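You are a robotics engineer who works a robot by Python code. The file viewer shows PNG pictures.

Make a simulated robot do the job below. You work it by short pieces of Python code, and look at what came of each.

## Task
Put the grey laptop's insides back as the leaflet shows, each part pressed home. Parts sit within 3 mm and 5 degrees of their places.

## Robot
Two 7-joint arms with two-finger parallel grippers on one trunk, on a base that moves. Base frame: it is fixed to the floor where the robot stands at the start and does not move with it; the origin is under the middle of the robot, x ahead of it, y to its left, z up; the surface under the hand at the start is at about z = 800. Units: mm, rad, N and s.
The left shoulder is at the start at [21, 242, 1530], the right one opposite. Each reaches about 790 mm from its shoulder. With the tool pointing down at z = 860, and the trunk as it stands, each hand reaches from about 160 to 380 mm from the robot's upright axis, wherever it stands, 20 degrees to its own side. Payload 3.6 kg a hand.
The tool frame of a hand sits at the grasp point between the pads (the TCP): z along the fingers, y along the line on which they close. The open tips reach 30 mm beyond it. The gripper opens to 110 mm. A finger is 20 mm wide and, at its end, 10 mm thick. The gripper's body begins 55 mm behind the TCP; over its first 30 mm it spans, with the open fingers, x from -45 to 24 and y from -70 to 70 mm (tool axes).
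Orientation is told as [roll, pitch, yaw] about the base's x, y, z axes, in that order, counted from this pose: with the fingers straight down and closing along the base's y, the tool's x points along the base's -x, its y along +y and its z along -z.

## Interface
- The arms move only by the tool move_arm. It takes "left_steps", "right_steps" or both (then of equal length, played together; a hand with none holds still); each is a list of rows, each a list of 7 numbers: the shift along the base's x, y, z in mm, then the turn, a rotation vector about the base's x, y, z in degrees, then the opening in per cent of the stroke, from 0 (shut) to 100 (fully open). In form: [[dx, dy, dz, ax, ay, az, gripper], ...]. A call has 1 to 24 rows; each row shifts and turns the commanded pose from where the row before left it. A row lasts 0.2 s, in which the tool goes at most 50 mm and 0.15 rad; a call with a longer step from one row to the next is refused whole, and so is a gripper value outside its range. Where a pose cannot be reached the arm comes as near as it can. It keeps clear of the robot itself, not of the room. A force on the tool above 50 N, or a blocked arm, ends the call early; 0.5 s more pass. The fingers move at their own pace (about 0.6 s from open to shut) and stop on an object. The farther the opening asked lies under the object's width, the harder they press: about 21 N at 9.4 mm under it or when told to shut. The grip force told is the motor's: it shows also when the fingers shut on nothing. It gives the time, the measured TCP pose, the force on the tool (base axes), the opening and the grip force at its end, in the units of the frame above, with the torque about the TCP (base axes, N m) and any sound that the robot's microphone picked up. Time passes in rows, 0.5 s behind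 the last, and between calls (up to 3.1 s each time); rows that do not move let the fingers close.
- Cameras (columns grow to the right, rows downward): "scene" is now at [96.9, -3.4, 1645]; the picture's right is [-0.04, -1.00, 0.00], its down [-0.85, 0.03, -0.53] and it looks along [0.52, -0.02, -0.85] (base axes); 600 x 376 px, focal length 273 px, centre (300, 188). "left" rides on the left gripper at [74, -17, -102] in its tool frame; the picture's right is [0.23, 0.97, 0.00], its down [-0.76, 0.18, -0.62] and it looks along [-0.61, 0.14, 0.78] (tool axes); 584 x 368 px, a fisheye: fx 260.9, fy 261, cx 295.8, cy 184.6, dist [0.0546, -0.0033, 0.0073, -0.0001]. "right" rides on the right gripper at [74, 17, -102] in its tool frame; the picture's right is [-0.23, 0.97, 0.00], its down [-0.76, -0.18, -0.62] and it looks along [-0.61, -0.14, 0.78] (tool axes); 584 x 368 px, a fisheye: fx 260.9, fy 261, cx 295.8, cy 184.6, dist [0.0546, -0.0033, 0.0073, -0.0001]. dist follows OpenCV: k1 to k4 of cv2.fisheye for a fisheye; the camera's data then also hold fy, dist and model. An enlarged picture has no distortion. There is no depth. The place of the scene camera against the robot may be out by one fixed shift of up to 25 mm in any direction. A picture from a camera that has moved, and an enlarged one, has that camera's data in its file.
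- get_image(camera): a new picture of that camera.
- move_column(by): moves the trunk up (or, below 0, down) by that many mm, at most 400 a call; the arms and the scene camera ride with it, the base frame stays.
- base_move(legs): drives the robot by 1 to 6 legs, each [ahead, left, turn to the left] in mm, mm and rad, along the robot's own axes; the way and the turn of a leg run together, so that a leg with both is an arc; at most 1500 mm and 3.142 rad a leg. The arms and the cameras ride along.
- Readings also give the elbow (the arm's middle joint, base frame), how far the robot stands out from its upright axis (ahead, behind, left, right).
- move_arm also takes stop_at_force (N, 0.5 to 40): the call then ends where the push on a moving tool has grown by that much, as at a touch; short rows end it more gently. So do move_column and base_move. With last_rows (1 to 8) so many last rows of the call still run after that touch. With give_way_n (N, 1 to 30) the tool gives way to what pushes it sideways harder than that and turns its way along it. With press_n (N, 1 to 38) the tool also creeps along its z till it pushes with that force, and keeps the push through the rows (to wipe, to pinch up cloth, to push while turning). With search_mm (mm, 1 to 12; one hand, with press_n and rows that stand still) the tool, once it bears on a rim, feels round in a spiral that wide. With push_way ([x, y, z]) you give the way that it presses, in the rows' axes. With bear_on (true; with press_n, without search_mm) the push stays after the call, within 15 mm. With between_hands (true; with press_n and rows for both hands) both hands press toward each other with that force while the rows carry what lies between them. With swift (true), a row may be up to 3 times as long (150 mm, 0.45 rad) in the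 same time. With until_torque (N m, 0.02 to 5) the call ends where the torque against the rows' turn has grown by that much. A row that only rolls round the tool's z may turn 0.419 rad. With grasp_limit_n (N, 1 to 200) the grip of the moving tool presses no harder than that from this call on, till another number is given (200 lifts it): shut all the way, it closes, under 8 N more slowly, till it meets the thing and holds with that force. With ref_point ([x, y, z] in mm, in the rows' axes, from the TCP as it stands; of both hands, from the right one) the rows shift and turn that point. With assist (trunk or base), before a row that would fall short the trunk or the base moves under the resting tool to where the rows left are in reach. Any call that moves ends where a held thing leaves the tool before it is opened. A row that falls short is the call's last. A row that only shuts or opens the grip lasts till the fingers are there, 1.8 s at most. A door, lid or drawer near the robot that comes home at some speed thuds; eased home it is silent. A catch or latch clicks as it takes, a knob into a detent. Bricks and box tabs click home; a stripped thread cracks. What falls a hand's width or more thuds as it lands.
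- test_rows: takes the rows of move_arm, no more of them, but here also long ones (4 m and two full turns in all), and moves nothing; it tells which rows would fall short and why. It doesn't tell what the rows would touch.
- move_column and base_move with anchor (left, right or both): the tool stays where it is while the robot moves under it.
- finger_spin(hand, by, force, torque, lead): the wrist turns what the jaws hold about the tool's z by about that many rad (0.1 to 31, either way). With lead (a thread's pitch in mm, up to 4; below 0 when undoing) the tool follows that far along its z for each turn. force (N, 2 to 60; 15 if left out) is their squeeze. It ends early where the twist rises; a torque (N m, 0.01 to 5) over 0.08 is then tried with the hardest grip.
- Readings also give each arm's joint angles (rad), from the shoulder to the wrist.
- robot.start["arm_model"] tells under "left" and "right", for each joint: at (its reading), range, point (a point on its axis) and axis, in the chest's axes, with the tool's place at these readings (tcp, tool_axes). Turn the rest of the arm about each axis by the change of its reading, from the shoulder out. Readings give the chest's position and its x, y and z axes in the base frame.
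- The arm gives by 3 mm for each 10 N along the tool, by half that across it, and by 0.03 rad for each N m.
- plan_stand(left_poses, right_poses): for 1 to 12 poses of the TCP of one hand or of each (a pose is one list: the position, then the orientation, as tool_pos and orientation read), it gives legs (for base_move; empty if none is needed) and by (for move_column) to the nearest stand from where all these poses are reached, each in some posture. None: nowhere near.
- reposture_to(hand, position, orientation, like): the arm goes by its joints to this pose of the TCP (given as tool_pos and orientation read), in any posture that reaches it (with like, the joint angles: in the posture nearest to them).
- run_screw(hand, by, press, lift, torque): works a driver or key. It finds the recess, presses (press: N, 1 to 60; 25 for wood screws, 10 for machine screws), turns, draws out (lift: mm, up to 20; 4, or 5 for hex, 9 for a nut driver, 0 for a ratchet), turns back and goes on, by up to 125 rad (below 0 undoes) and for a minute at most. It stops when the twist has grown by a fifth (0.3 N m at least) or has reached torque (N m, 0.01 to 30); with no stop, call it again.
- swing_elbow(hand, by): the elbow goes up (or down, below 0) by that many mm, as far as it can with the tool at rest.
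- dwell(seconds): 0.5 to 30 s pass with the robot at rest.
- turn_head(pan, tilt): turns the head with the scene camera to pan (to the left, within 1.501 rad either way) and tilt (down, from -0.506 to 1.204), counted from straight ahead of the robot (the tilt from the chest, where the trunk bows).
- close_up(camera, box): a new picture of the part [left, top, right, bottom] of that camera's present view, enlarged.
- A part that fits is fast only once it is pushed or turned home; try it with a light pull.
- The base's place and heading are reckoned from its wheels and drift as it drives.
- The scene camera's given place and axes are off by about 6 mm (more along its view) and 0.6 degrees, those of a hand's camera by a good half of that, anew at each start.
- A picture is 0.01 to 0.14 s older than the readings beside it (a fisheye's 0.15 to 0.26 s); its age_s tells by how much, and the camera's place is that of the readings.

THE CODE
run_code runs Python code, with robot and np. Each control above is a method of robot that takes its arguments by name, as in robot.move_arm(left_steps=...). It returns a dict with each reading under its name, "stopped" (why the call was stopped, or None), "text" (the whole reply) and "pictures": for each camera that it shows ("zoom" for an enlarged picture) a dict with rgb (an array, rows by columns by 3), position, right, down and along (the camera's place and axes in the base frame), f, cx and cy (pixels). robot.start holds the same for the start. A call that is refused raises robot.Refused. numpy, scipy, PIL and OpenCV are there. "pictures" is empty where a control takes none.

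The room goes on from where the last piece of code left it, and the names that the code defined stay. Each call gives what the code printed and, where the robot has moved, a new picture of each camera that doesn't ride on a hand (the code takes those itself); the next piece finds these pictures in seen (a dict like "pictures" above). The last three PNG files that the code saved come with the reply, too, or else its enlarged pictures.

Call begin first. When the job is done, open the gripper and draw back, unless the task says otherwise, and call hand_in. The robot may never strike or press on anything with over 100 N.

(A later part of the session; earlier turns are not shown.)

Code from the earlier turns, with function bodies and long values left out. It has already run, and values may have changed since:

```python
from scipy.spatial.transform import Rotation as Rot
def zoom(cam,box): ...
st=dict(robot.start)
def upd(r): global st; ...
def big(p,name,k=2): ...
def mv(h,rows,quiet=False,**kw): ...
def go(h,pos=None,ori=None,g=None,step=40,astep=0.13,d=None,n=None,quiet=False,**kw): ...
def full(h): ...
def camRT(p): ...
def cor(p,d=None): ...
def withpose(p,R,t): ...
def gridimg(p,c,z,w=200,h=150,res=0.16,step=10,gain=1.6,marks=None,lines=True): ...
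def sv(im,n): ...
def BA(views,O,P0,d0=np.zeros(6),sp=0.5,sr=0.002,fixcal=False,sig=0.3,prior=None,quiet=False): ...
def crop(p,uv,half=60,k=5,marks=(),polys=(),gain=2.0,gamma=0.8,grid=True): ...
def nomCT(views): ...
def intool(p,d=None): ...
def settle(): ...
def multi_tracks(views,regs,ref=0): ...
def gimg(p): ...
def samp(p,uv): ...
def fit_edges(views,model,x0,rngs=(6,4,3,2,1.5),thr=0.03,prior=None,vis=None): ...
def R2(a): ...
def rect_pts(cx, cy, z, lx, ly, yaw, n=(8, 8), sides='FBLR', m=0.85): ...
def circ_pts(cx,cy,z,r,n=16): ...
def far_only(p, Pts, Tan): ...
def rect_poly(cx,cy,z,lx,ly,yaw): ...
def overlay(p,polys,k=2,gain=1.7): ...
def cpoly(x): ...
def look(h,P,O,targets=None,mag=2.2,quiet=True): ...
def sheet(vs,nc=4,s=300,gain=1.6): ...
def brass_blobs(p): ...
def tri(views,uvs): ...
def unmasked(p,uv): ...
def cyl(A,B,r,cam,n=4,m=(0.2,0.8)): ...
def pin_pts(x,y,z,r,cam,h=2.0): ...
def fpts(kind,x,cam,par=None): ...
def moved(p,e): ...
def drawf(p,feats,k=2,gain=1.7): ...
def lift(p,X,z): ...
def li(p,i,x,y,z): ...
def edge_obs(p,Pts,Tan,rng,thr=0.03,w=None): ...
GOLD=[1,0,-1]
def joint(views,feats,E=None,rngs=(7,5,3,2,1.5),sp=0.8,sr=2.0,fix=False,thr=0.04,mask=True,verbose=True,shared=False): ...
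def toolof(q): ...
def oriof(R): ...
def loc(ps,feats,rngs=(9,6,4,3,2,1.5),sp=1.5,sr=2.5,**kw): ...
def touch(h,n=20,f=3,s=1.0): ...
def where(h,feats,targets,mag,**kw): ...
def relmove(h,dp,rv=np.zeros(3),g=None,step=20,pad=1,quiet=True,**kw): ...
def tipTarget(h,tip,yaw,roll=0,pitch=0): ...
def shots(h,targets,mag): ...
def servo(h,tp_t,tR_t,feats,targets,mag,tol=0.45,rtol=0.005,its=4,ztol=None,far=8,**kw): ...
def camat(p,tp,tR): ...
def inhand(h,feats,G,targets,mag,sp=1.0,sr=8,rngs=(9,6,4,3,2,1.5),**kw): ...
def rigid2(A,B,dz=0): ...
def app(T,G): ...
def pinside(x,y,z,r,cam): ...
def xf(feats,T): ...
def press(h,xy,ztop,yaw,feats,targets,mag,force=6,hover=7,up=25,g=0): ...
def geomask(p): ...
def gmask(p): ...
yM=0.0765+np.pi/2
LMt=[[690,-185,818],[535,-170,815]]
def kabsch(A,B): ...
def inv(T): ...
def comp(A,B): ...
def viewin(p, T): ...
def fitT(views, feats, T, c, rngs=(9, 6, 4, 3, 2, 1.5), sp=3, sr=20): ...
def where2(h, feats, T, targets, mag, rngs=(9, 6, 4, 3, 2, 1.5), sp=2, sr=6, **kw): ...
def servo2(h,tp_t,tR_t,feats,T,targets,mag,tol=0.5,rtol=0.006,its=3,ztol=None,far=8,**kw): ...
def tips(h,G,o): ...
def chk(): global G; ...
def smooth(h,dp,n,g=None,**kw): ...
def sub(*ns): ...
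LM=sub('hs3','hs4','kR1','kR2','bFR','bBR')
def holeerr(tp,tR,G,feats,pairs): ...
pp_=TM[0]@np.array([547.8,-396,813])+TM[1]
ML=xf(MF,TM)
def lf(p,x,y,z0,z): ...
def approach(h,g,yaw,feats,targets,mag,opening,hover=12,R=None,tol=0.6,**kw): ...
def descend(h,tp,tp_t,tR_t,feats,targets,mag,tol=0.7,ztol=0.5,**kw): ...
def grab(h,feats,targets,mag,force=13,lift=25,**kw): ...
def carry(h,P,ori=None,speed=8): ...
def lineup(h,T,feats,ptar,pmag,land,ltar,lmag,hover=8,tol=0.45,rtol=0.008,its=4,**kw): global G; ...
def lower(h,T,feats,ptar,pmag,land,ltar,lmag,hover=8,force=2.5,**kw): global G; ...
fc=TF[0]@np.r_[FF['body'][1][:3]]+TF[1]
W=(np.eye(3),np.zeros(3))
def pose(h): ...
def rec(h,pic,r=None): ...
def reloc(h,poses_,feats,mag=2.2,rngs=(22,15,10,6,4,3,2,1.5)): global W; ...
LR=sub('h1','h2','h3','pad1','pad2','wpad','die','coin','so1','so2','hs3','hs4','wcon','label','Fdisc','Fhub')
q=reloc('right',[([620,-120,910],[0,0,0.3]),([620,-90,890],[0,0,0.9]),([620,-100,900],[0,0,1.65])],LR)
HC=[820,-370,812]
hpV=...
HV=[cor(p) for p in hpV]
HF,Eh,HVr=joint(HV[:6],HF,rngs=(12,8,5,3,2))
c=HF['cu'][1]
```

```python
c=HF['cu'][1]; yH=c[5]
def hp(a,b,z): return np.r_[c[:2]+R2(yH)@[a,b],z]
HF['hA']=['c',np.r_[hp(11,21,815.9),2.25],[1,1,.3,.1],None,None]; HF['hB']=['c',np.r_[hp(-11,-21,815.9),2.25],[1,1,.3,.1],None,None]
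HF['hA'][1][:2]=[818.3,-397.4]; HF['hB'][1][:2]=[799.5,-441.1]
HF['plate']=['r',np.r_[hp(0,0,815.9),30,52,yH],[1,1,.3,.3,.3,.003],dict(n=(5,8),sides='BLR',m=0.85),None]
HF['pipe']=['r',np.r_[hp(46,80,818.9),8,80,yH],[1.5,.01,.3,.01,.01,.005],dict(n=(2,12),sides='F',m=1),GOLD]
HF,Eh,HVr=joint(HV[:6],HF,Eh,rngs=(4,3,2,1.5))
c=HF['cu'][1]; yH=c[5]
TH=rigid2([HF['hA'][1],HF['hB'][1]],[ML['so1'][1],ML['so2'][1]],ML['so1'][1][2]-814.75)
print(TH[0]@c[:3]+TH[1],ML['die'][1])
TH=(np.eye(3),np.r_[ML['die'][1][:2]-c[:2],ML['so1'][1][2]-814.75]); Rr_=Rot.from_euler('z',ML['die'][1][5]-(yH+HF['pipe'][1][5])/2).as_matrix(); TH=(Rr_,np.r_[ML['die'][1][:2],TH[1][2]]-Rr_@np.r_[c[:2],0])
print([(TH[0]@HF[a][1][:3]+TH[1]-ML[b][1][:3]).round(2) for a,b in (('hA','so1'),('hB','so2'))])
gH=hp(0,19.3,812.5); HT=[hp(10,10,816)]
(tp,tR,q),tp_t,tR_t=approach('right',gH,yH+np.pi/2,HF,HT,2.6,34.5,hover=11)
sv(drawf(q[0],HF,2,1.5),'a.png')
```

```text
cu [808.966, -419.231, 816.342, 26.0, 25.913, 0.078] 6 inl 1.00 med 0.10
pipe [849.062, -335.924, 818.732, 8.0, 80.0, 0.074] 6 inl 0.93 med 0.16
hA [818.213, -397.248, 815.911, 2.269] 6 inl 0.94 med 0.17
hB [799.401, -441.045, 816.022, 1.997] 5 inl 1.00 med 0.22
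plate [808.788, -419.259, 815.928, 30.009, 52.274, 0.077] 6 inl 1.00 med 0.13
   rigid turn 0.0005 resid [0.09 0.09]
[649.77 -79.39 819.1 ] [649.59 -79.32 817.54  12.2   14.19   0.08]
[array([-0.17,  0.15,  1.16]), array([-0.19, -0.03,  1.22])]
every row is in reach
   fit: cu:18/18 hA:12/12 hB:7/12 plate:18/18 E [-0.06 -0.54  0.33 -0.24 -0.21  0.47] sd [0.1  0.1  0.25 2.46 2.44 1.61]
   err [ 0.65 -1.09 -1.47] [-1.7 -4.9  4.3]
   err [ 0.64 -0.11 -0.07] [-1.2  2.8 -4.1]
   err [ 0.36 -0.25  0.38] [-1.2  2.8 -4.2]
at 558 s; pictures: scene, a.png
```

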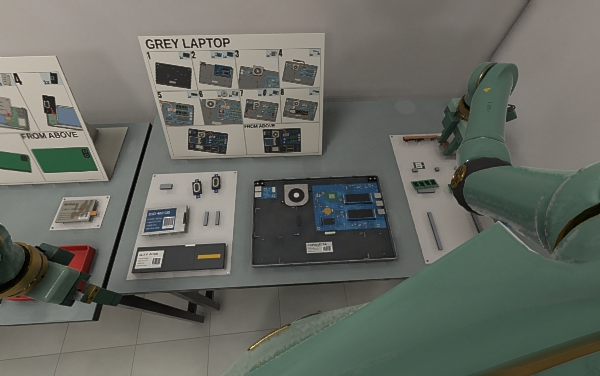

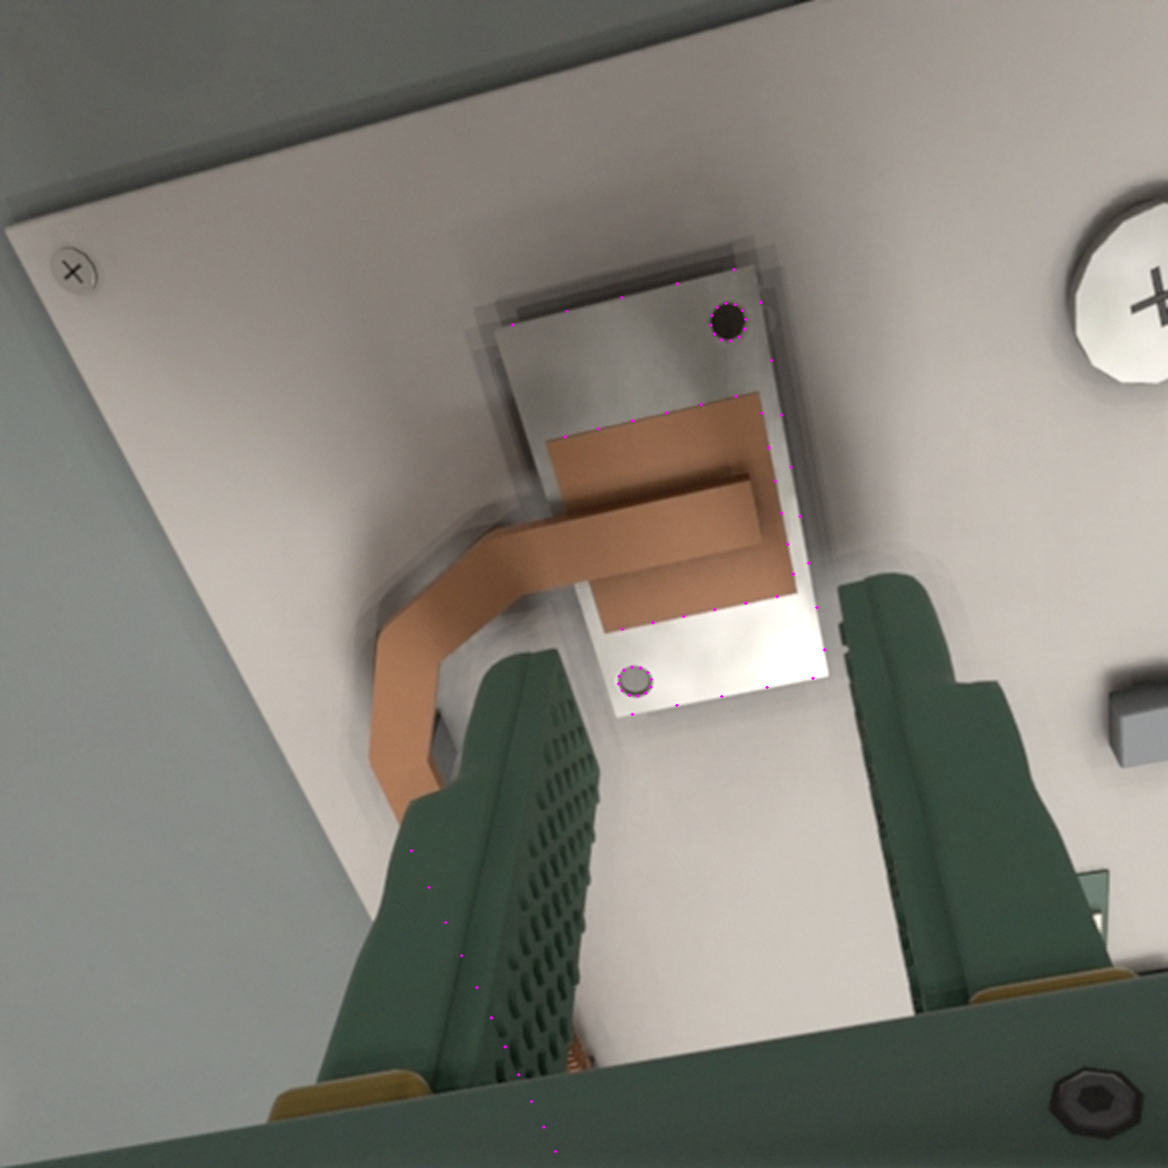

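```python
TH=(TH[0],TH[1]+[0.18,-0.05,0]); HF.pop('pipe',None) if False else None
tp,tR,q=descend('right',tp,tp_t,tR_t,HF,HT,3)
G,q=grab('right',HF,HT,3,force=15,lift=8)
for k in range(2):
    upd(robot.dwell(seconds=3)); G2,q=inhand('right',HF,G,HT,3,verbose=False); print(G2[0]-G[0],(oriof(G2[1])-oriof(G[1]))*1000)
print(oriof(G2[1])); G=G2
sv(drawf(q[0],HF,2,1.5),'a.png')
big(zoom('scene',[385,100,485,165]),'b.png')
```

```text
fit: cu:18/18 hA:12/12 hB:6/12 plate:18/18 E [ 0.04  0.01 -0.81 -0.41 -0.48  1.21] sd [0.07 0.07 0.19 2.43 2.41 1.42]
   err [ 0.1  -0.71  0.38] [-1.5  2.4 -4. ]
   err [-0.37  0.02  0.39] [-1.9  1.8 -5.2]
right pos [807.4, -403.1, 840.6] ori [-0.001, -0.003, 1.648] F [0.0, -0.2, -1.1] T [-0.01, 0.0, -0.03] open 29.7 gf 12.6 elbow [543.4, -292.6, 1062.8]
   fit: cu:18/18 hA:11/11 hB:6/12 plate:15/15 E [-0.93  0.34 -0.59 -1.53  2.49 -6.25] sd [0.14 0.08 0.27 6.49 5.89 1.9 ]
after 4 mm [0.02 0.01 0.05] [ 0.93  0.69 -0.3 ]
   fit: cu:18/18 hA:9/10 hB:7/12 plate:15/15 E [ 0.01  0.    0.03 -0.55  0.64 -0.13] sd [0.14 0.08 0.27 6.44 6.   1.97]
after lift [0.03 0.01 0.07] [ 1.6   1.19 -0.42]
right pos [807.8, -403.4, 847.1] ori [0.001, 0.0, 1.648] F [-0.2, 0.0, -0.1] T [0.0, 0.01, 0.0] open 29.7 gf 12.0 elbow [540.8, -292.8, 1061.3]
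[ 0.   -0.    0.01] [ 0.17  0.08 -0.02]
[ 0.01  0.   -0.01] [ 0.48 -0.03  0.04]
[0.   0.   1.65]
at 576 s; pictures: scene, a.png, b.png
```

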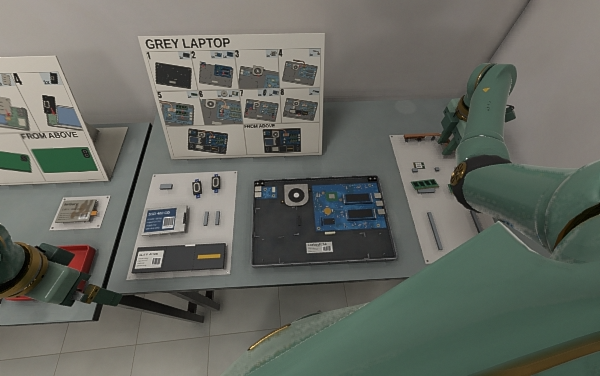

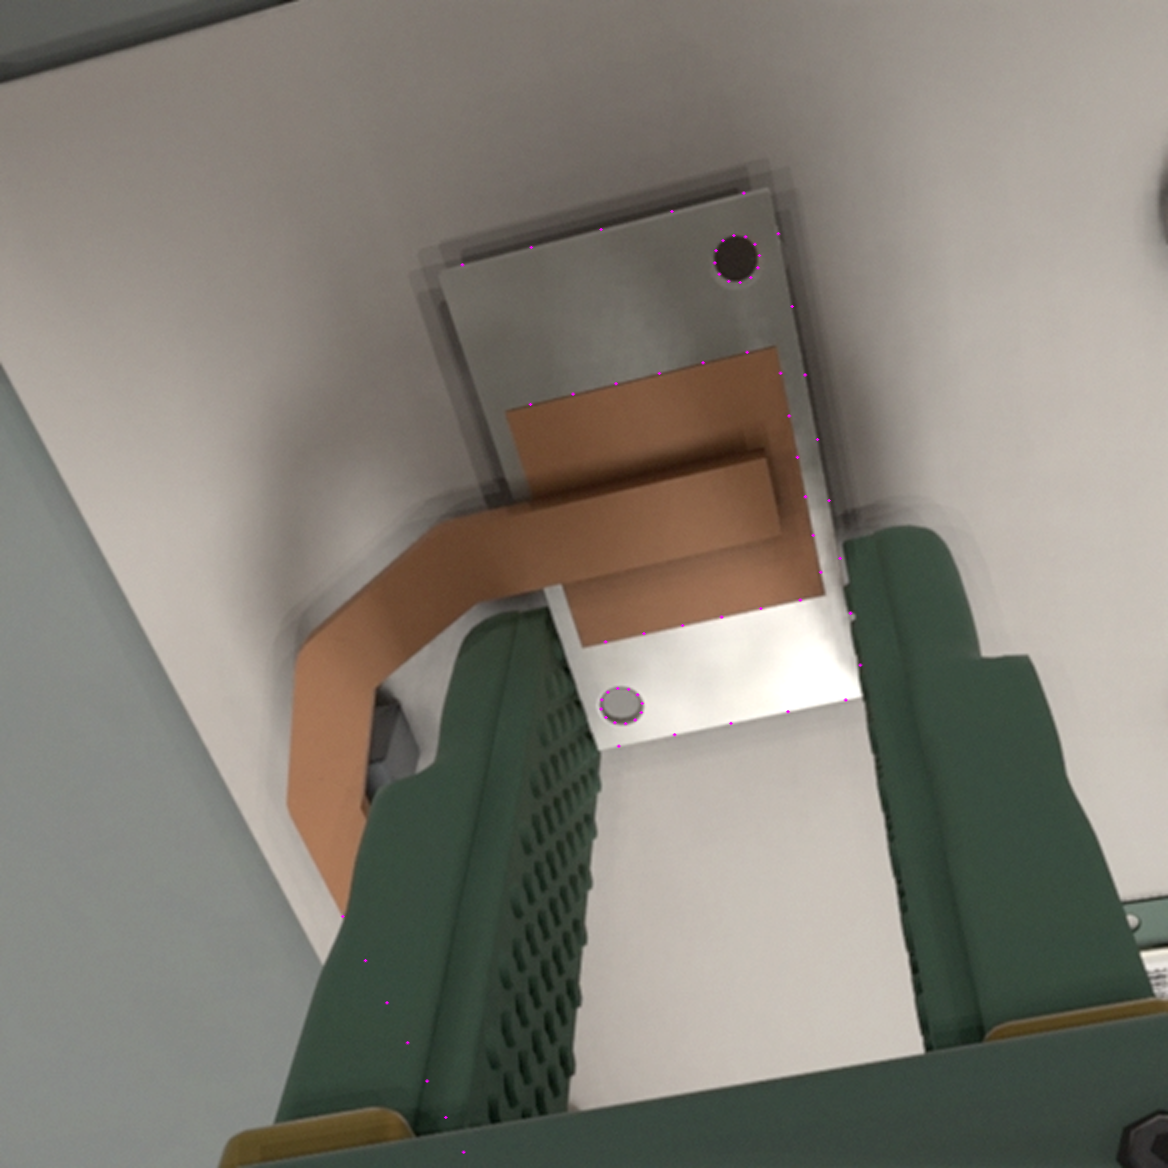

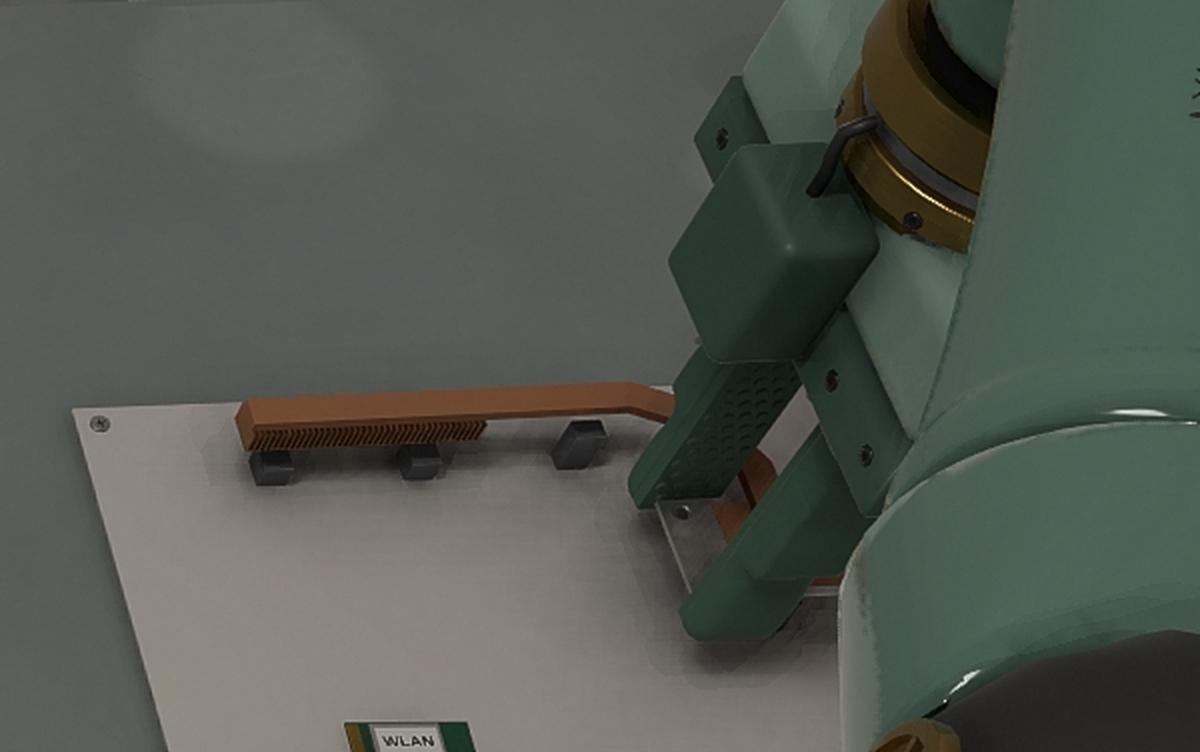

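```python
HF.pop('pipe',None)
tp_t,tR_t=app(TH,G); print(tp_t,oriof(tR_t))
smooth('right',[0,0,21],8,quiet=True)
ok=carry('right',[660,-340,868])
G2,q=inhand('right',HF,G,HT,3,verbose=False); print(G2[0]-G[0],(oriof(G2[1])-oriof(G[1]))*1000)
if ok:
    ok=carry('right',[tp_t[0],tp_t[1],868],oriof(tR_t))
    G2,q=inhand('right',HF,G,HT,3,verbose=False); print(G2[0]-G[0],(oriof(G2[1])-oriof(G[1]))*1000); G=G2
    LHa=sub('pad1','pad2','h3','h2','coin','wpad','h1','hs3','hs4'); LHt=[[635,-135,816],[595,-75,816]]
    tp,tR,q=where('right',LHa,LHt,[2.3,2.6]); print(tp_t-tp)
    sv(np.hstack([drawf(a,LHa,1,1.6) for a in q]),'a.png')
```

```text
[648.88 -59.42 842.51] [0.   0.   1.65]
right pos [655.7, -342.7, 868.3] ori [0.003, 0.0, 1.648] F [0.9, -0.7, -1.3] T [0.02, 0.03, 0.01] open 29.7 gf 12.9 elbow [378.3, -274.3, 1003.1]
[-0.03 -0.04  0.13] [-0.19  0.42 -2.36]
right pos [648.9, -60.2, 868.0] ori [0.001, -0.006, 1.64] F [-0.3, 0.9, -0.7] T [-0.02, 0.01, 0.01] open 29.7 gf 12.3 elbow [387.8, -176.9, 1000.6]
[-0.02 -0.03  0.07] [-0.39 -0.27  1.2 ]
   fit: h1:24/24 pad1:15/17 pad2:26/26 wpad:48/48 coin:16/24 E [-1.38  0.61  0.66 -0.45 -0.98  1.01] sd [0.12 0.11 0.2  1.79 2.16 0.56]
[  0.14  -1.92 -25.43]
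at 592 s; pictures: scene, a.png
```

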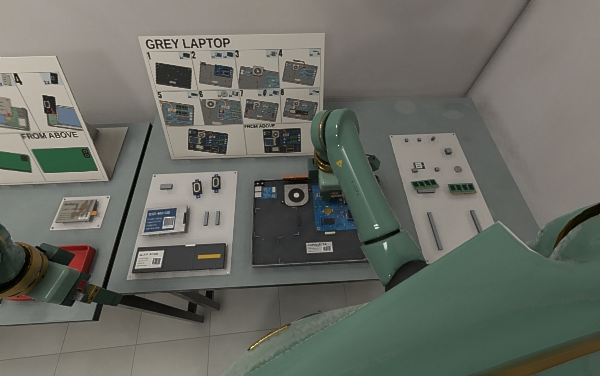

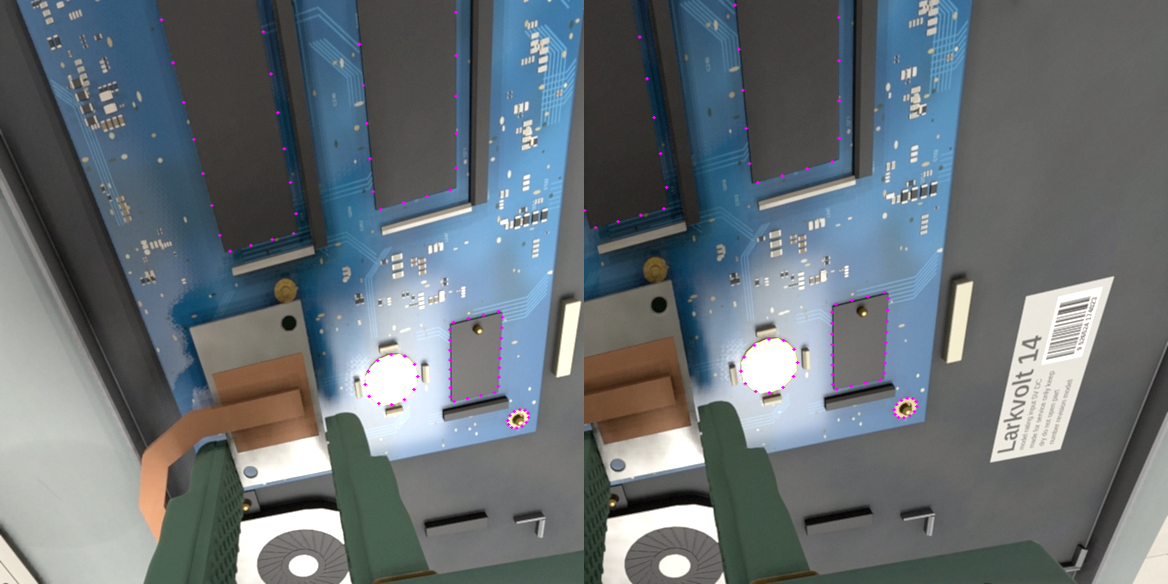

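```python
LHa=sub('pad1','pad2','wpad','h1','label','wcon')
tp,tR,q=lineup('right',TH,HF,HT,3,LHa,LHt,[2.3,2.6],hover=8,tol=0.4,rtol=0.007)
big(zoom('scene',[255,165,345,222]),'a.png')
```

```text
hold change [-0.02  0.02 -0.09] [-0.38 -0.82  0.1 ]
   fit: h1:24/24 pad1:13/16 pad2:25/25 wpad:48/48 label:32/32 wcon:18/18 E [ 0.34  1.08  0.15  0.84 -3.43  0.12] sd [0.06 0.08 0.18 1.46 1.29 0.45]
   err [-0.62  0.25 -1.01] [-7.6  6.1  6.2]
   err [-0.17 -0.06 -0.52] [ 2.2 -3.  -2.6]
at 598 s; pictures: scene, a.png
```

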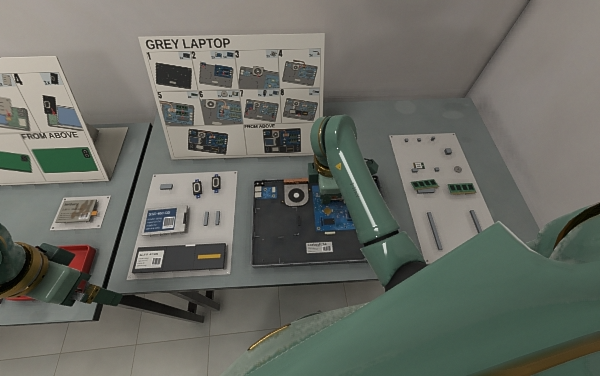

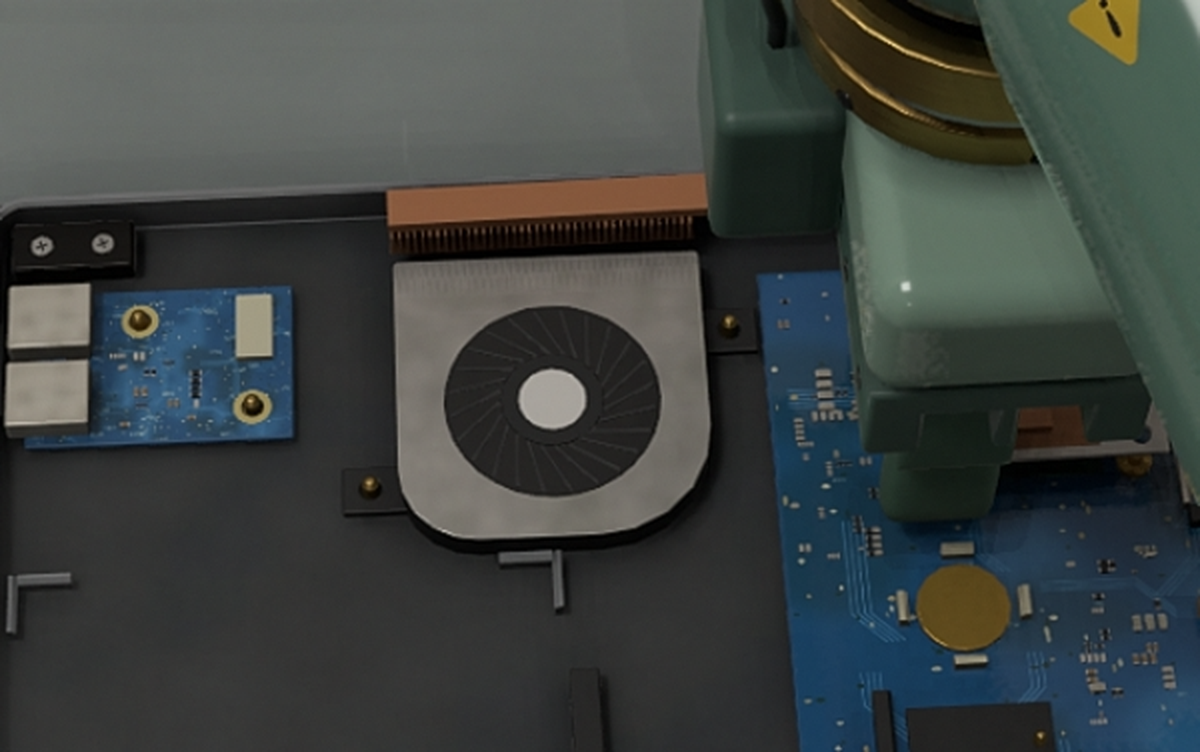

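```python
tp,tR,q,q2=lower('right',TH,HF,HT,3,LHa,LHt,[2.3,2.6],hover=8,force=3)
sv(drawf(q2[0],{},2,1.5),'a.png')
```

```text
>> stopped in row 17 (right hand): the force on the tool changed by as much as was asked; the commanded pose now lies on the row's line, as far along as the tool got
right pos [650.1, -62.4, 843.3] ori [0.009, 0.004, 1.648] F [-0.2, -0.5, 1.4] T [0.0, -0.02, -0.05] open 29.7 gf 12.7 elbow [387.3, -174.1, 1005.4]
hold change [ 0.03 -0.03 -0.15] [ 1.55 -3.01 -0.16]
off by [ 0.31 -0.17  1.6 ] [-6.03  1.41  2.38]
right pos [650.1, -62.3, 843.4] ori [0.01, 0.004, 1.648] F [0.0, -1.1, 1.3] T [-0.05, -0.02, -0.03] open 29.7 gf 12.8 elbow [387.3, -174.1, 1005.4]
at 603 s; pictures: scene, a.png
```

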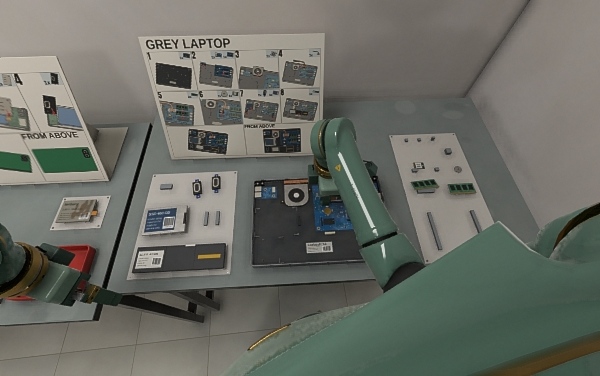

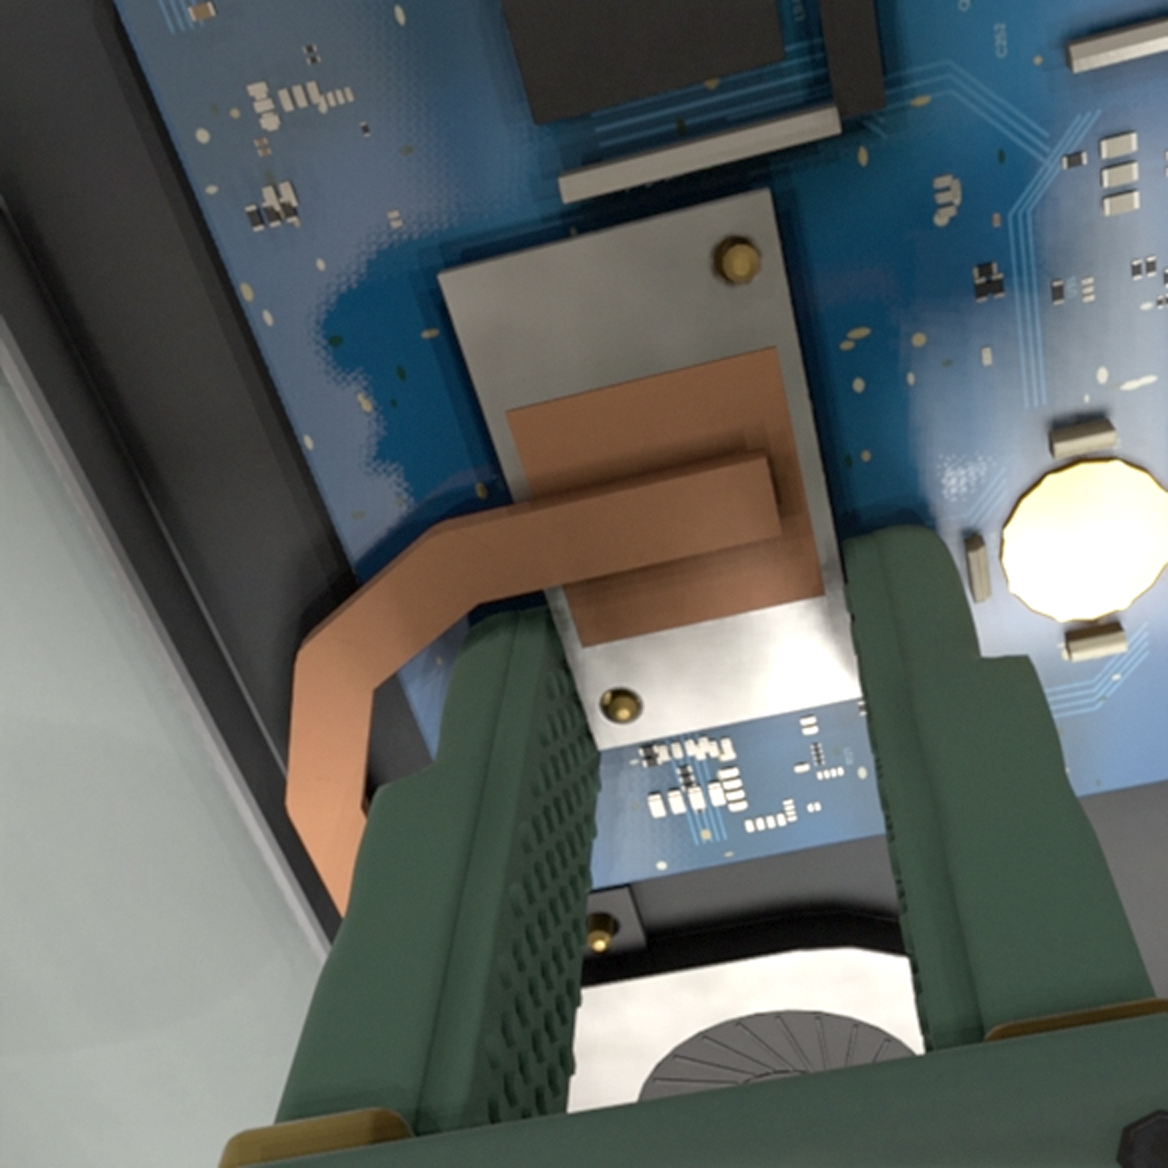

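```python
mv('right',[[0,0,0,0,0,0,33.3/1.1]]*5)
relmove('right',[0,0,18],step=2,quiet=False)
mv('right',[[0,0,0,0,0,0,0]]*6)
dc=ML['die'][1][:2]+R2(0.077)@[2,0]
q=press('right',dc,821.6,yM,LHa,LHt,[2.3,2.6],force=8)
relmove('right',[0,25,25],g=100); ps=shots('right',[[665,-50,818]],2.2); q=loc(ps,LHa); sv(drawf(q[0],xf(HF,TH),2,1.6),'a.png')
```

```text
>> heard: pop
right pos [648.3, -62.5, 844.2] ori [0.008, 0.004, 1.65] F [0.1, 0.4, 0.5] T [0.08, 0.02, 0.01] open 33.4 gf 0.1 elbow [386.2, -172.9, 1002.7]
right pos [648.0, -61.9, 861.7] ori [0.008, 0.004, 1.65] F [-0.8, -0.5, 1.1] T [0.01, 0.03, 0.03] open 33.2 gf 0.0 elbow [388.7, -179.8, 999.1]
right pos [648.2, -62.0, 861.2] ori [0.008, 0.005, 1.65] F [0.3, 0.0, 0.8] T [0.02, 0.03, 0.0] open 0.0 gf 4.0 elbow [388.7, -179.8, 999.1]
   fit: wcon:30/36 h1:10/24 pad1:21/29 pad2:32/32 wpad:10/40 label:32/32 E [ 1.66  0.63  0.44  0.21 -3.95  1.18] sd [0.07 0.09 0.17 1.5  1.36 0.45]
   err [ 0.02 -0.51 -0.5 ] [-4.  -3.1  2.2]
  >> heard: snap | stopped in row 16 (right hand): the force on the tool changed by as much as was asked; the commanded pose now lies on the row's line, as far along as the tool got
right pos [650.0, -82.4, 851.3] ori [0.007, -0.003, 1.642] F [-1.2, 0.5, 1.9] T [0.0, 0.04, 0.03] open 0.0 gf 4.3 elbow [380.4, -183.6, 998.1]
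tip [650.98 -79.57 821.96]
right pos [650.0, -82.3, 851.2] ori [0.007, -0.001, 1.642] F [-0.4, -0.6, 7.0] T [0.0, 0.02, -0.01] open 0.0 gf 4.5 elbow [380.4, -183.6, 998.1]
tip after [650.97 -79.52 821.73]
   fit: h1:8/8 pad1:11/11 pad2:9/9 wpad:24/24 E [ 0.97  1.63  0.15  0.47 -0.56  3.91] sd [0.21 0.2  0.33 2.34 2.39 1.1 ]
at 623 s; pictures: scene, a.png
```

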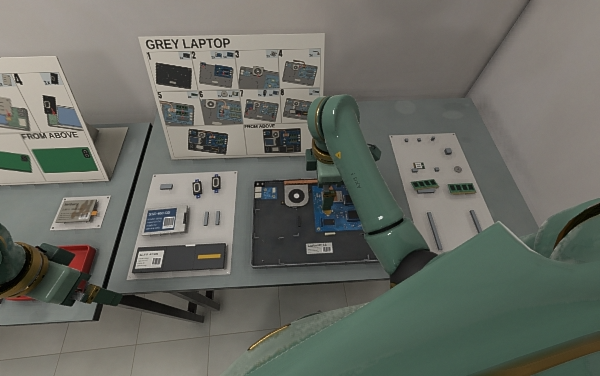

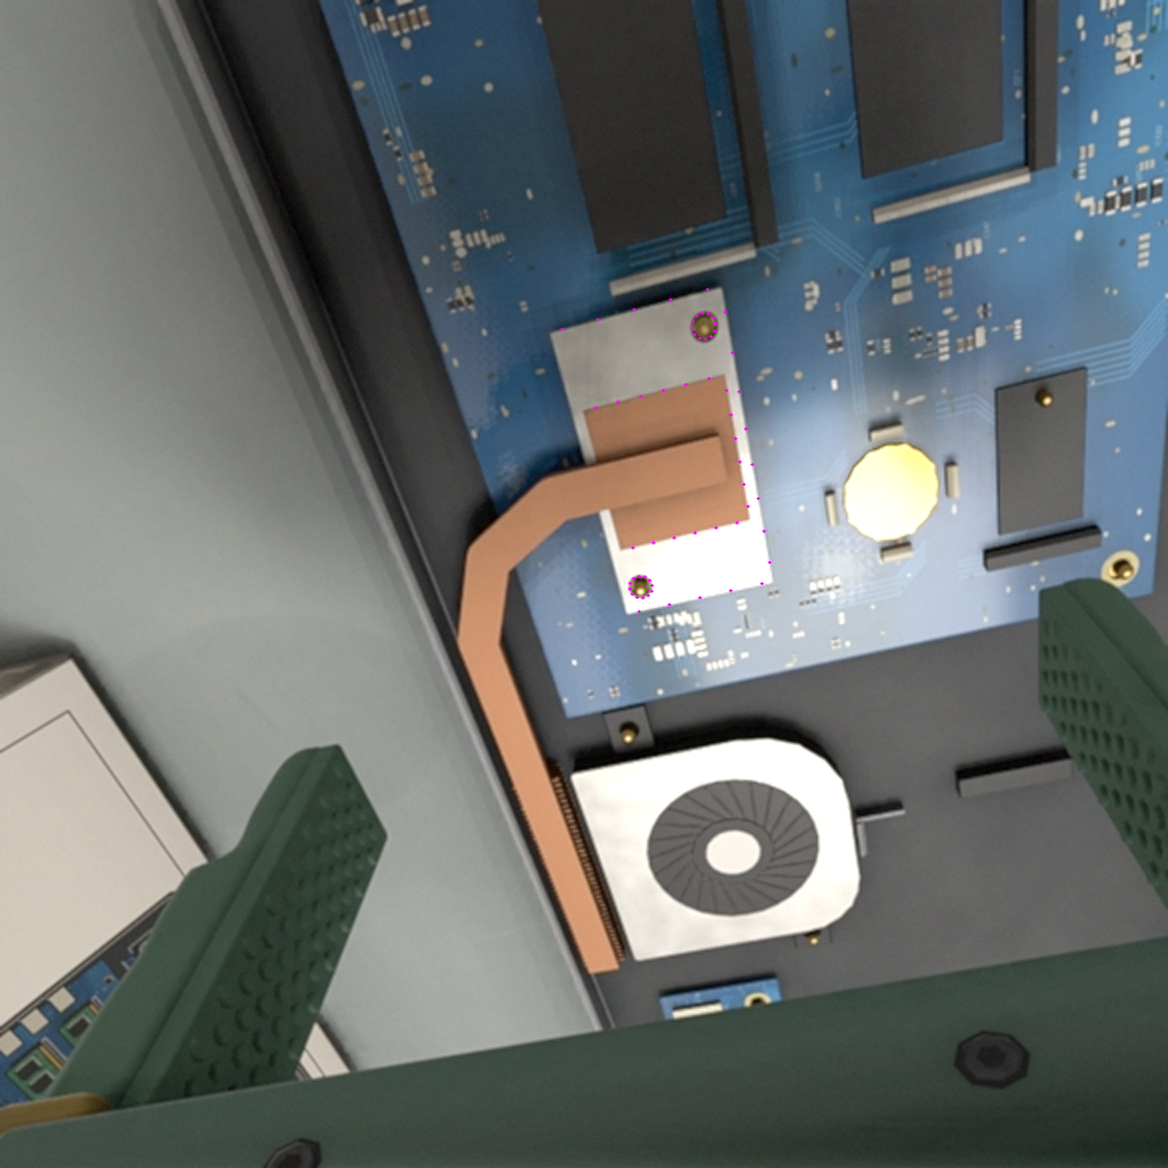

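```python
print('mainboard')
go('right',[pp_[0],pp_[1],872],[0,0,yM],g=0,quiet=True); mv('right',[[0,0,0,0,0,0,0]]*6,quiet=True)
q=press('right',pp_[:2],816.8,yM,LM,LMt,[3,2.5],force=6)
print('fan')
LFr=sub('h1','wpad','label','wcon','sFR','sBR'); LFrt=[[580,-45,815],[590,10,815]]
go('right',[fc[0],fc[1],878],[0,0,yM],quiet=True)
q=press('right',fc[:2],820.5,yM,LFr,LFrt,[2.5,2.5],force=6)
print('heat pipe')
go('right',[dc[0],dc[1],876],[0,0,yM],quiet=True)
q=press('right',dc,821.8,yM,LHa,LHt,[2.3,2.6],force=6)
sv(drawf(q[1],LHa,1,1.6),'a.png')
```

```text
mainboard
   fit: hs3:12/12 hs4:12/12 kR1:1/3 kR2:3/5 bFRx:5/10 bBRx:4/8 E [ 0.53 -0.19  0.8  -0.46 -0.49  5.46] sd [0.22 0.11 0.17 2.38 2.19 0.75]
   err [ 2.44  0.62 -2.16] [-0.8  0.8 -2.8]
   err [ 0.75 -0.45  1.78] [-0.8 -0.1  0.7]
  >> heard: snap | stopped in row 12 (right hand): the force on the tool changed by as much as was asked; the commanded pose now lies on the row's line, as far along as the tool got
right pos [601.5, -134.9, 846.3] ori [0.002, -0.001, 1.642] F [-0.2, -1.0, 1.0] T [-0.07, 0.01, -0.01] open 0.3 gf 4.4 elbow [327.8, -220.9, 998.4]
tip [ 601.28 -132.32  817.01]
right pos [601.5, -134.9, 846.3] ori [0.0, -0.001, 1.642] F [-1.7, -1.8, 3.5] T [-0.03, 0.04, 0.01] open 0.3 gf 4.3 elbow [327.8, -220.9, 998.4]
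tip after [ 601.09 -132.35  816.41]
fan
   fit: label:48/48 wcon:21/21 sFRx:15/20 sFRy:10/20 sBRx:20/20 sBRy:10/10 h1:24/24 wpad:30/33 E [ 0.92  1.38  1.26  2.73 -2.34  2.21] sd [0.07 0.12 0.21 1.51 1.26 0.68]
   err [ 0.54  0.16 -1.32] [ 1.7 -3.4 -0.9]
  >> stopped in row 16 (right hand): the force on the tool changed by as much as was asked; the commanded pose now lies on the row's line, as far along as the tool got
right pos [648.8, 9.1, 849.0] ori [0.009, 0.004, 1.641] F [0.7, -0.3, -0.2] T [-0.02, 0.0, 0.01] open 0.3 gf 4.5 elbow [408.1, -149.7, 1010.3]
tip [649.12  10.92 820.63]
right pos [648.8, 9.1, 848.9] ori [0.009, 0.004, 1.641] F [-1.5, -1.4, 6.5] T [-0.02, 0.06, 0.0] open 0.3 gf 5.5 elbow [408.2, -150.4, 1008.3]
tip after [649.17  10.96 820.51]
heat pipe
   fit: wcon:36/36 h1:24/24 pad1:21/26 pad2:32/32 wpad:34/42 label:32/32 E [ 0.74  0.96  0.17  1.13 -2.72  3.17] sd [0.06 0.08 0.15 1.42 1.29 0.41]
   err [ 0.64 -0.21 -0.15] [ 0.5 -1.9 -1.6]
  >> stopped in row 15 (right hand): the force on the tool changed by as much as was asked; the commanded pose now lies on the row's line, as far along as the tool got
right pos [649.6, -80.9, 850.9] ori [0.005, 0.0, 1.64] F [-1.1, -0.5, 1.6] T [-0.01, 0.01, -0.01] open 0.3 gf 4.8 elbow [391.8, -207.5, 998.9]
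tip [650.71 -78.98 822.05]
right pos [649.7, -80.9, 850.8] ori [0.005, -0.003, 1.642] F [-1.1, 0.3, 5.3] T [0.02, 0.01, 0.0] open 0.3 gf 4.7 elbow [391.8, -207.5, 998.9]
tip after [650.75 -79.01 822.08]
at 666 s; pictures: scene, a.png
```

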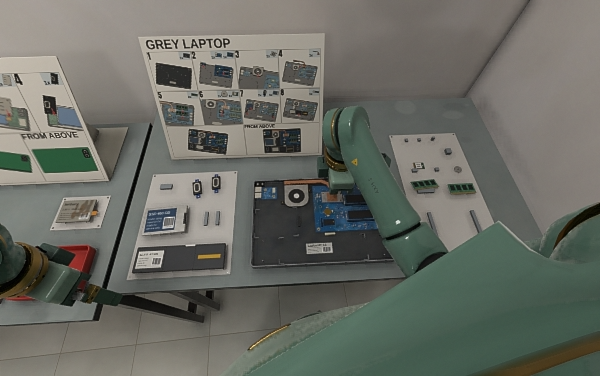

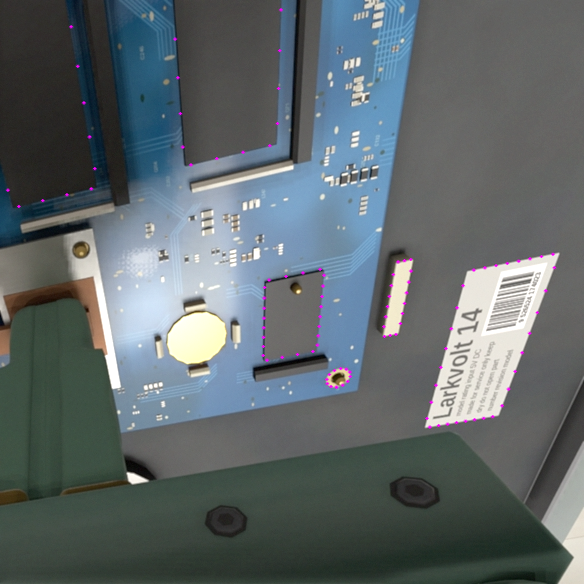

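```python
mbV=[]
LB=sub('pad1','pad2','wpad','h1','coin')
def ease(h,g,yaw,land,ltar,lmag,op):
    (tp,tR,q),tp_t,tR_t=approach(h,g,yaw,land,ltar,lmag,op,hover=10)
    tp,tR,q=descend(h,tp,tp_t,tR_t,land,ltar,lmag,tol=0.5)
    mv(h,[[0,0,0,0,0,0,0]]*8,grasp_limit_n=7)
    mv(h,[[0,0,0.3,0,0,0,0]]*5+[[0,0,0,0,0,0,0]]*2,stop_at_force=4)
    mv(h,[[0,0,0,0,0,0,op/1.1]]*5)
    relmove(h,[0,0,25],step=3)
    return q
q=ease('right',np.r_[dc,819.5],0.077,LB,[[600,-90,816]],2.3,13)
sv(drawf(q[0],LB,2,1.6),'a.png')
```

```text
every row is in reach
   fit: h1:12/12 pad1:24/24 pad2:24/24 wpad:22/24 coin:11/12 E [ 2.43  1.47 -0.2   0.64 -1.11  4.95] sd [0.09 0.09 0.17 1.79 2.02 0.55]
   err [ 0.3  -1.25  1.01] [-1.4 -2.3 -3.9]
   err [-0.55 -0.05  0.08] [ 0.5 -3.1 -3.7]
   fit: h1:12/12 pad1:24/24 pad2:24/24 wpad:22/24 coin:11/12 E [ 1.6   0.51  0.23  1.17 -0.74  3.4 ] sd [0.07 0.08 0.16 1.74 1.98 0.54]
   err [-0.69  0.14 -0.42] [-0.5 -1.6 -3.7]
   err [-0.9  -0.07 -0.09] [-0.7 -1.6 -3.8]
   err [-0.17 -0.28  0.15] [-0.5 -1.9 -3.8]
right pos [651.0, -81.6, 847.3] ori [0.001, 0.0, 0.07] F [2.4, 1.4, 0.6] T [0.04, -0.02, -0.04] open 7.6 gf 8.2 elbow [382.1, -183.6, 1002.4]
  >> stopped in row 6 (right hand): the force on the tool changed by as much as was asked; the commanded pose now lies on the row's line, as far along as the tool got
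right pos [650.9, -81.5, 847.4] ori [0.0, -0.002, 0.067] F [2.8, -0.6, 0.8] T [0.03, -0.01, -0.06] open 7.6 gf 8.3 elbow [382.7, -184.1, 1000.9]
right pos [649.1, -82.2, 848.0] ori [-0.002, -0.002, 0.067] F [0.7, 0.7, 0.0] T [0.0, 0.0, 0.03] open 13.4 gf 0.0 elbow [382.7, -184.1, 1000.9]
at 684 s; pictures: scene, a.png
```

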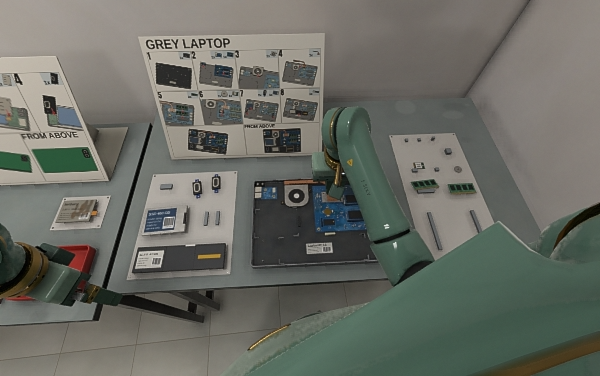

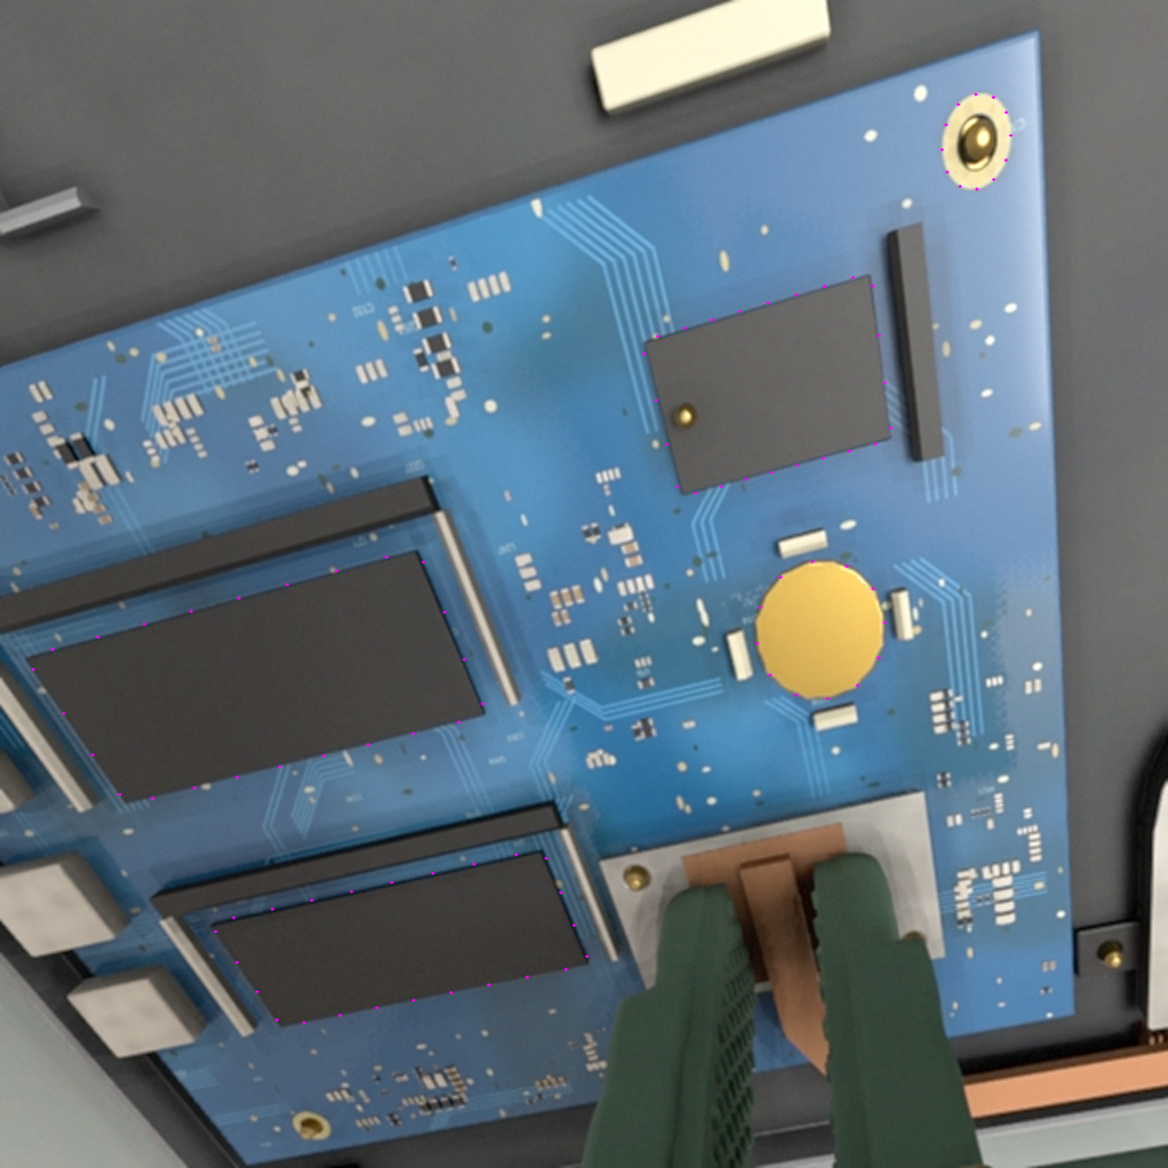

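```python
relmove('right',[0,0,30],g=100); go('right',[660,-300,920],[0,0,0.3],quiet=True)
ramA=[];ramB=[]; RA=[690,-330,808]; RB=[680,-425,811]
for Pp,Oo in [([690,-335,875],[0,0,0.07]),([715,-345,885],[0,0,0.07]),([690,-335,875],[0,0,0.8]),([690,-335,875],[0,0,1.65]),([690,-305,880],[0,0,1.65]),([690,-335,875],[0,0,2.4])]:
    ramA+=look('right',Pp,Oo,[RA],mag=3.2)
for Pp,Oo in [([680,-420,875],[0,0,1.65]),([680,-395,880],[0,0,1.65]),([680,-425,875],[0,0,0.8]),([680,-425,875],[0,0,0.07]),([710,-435,885],[0,0,0.07])]:
    ramB+=look('right',Pp,Oo,[RB],mag=3.2)
sv(sheet(ramA+ramB,4,380,1.4),'a.png')
sv(gridimg(cor(ramA[1]),RA,808,100,70,0.09,step=5,gain=1.5),'b.png')
sv(gridimg(cor(ramB[4]),RB,811,100,70,0.09,step=5,gain=1.5),'c.png')
```

```text
at 706 s; pictures: scene, a.png, b.png, c.png
```

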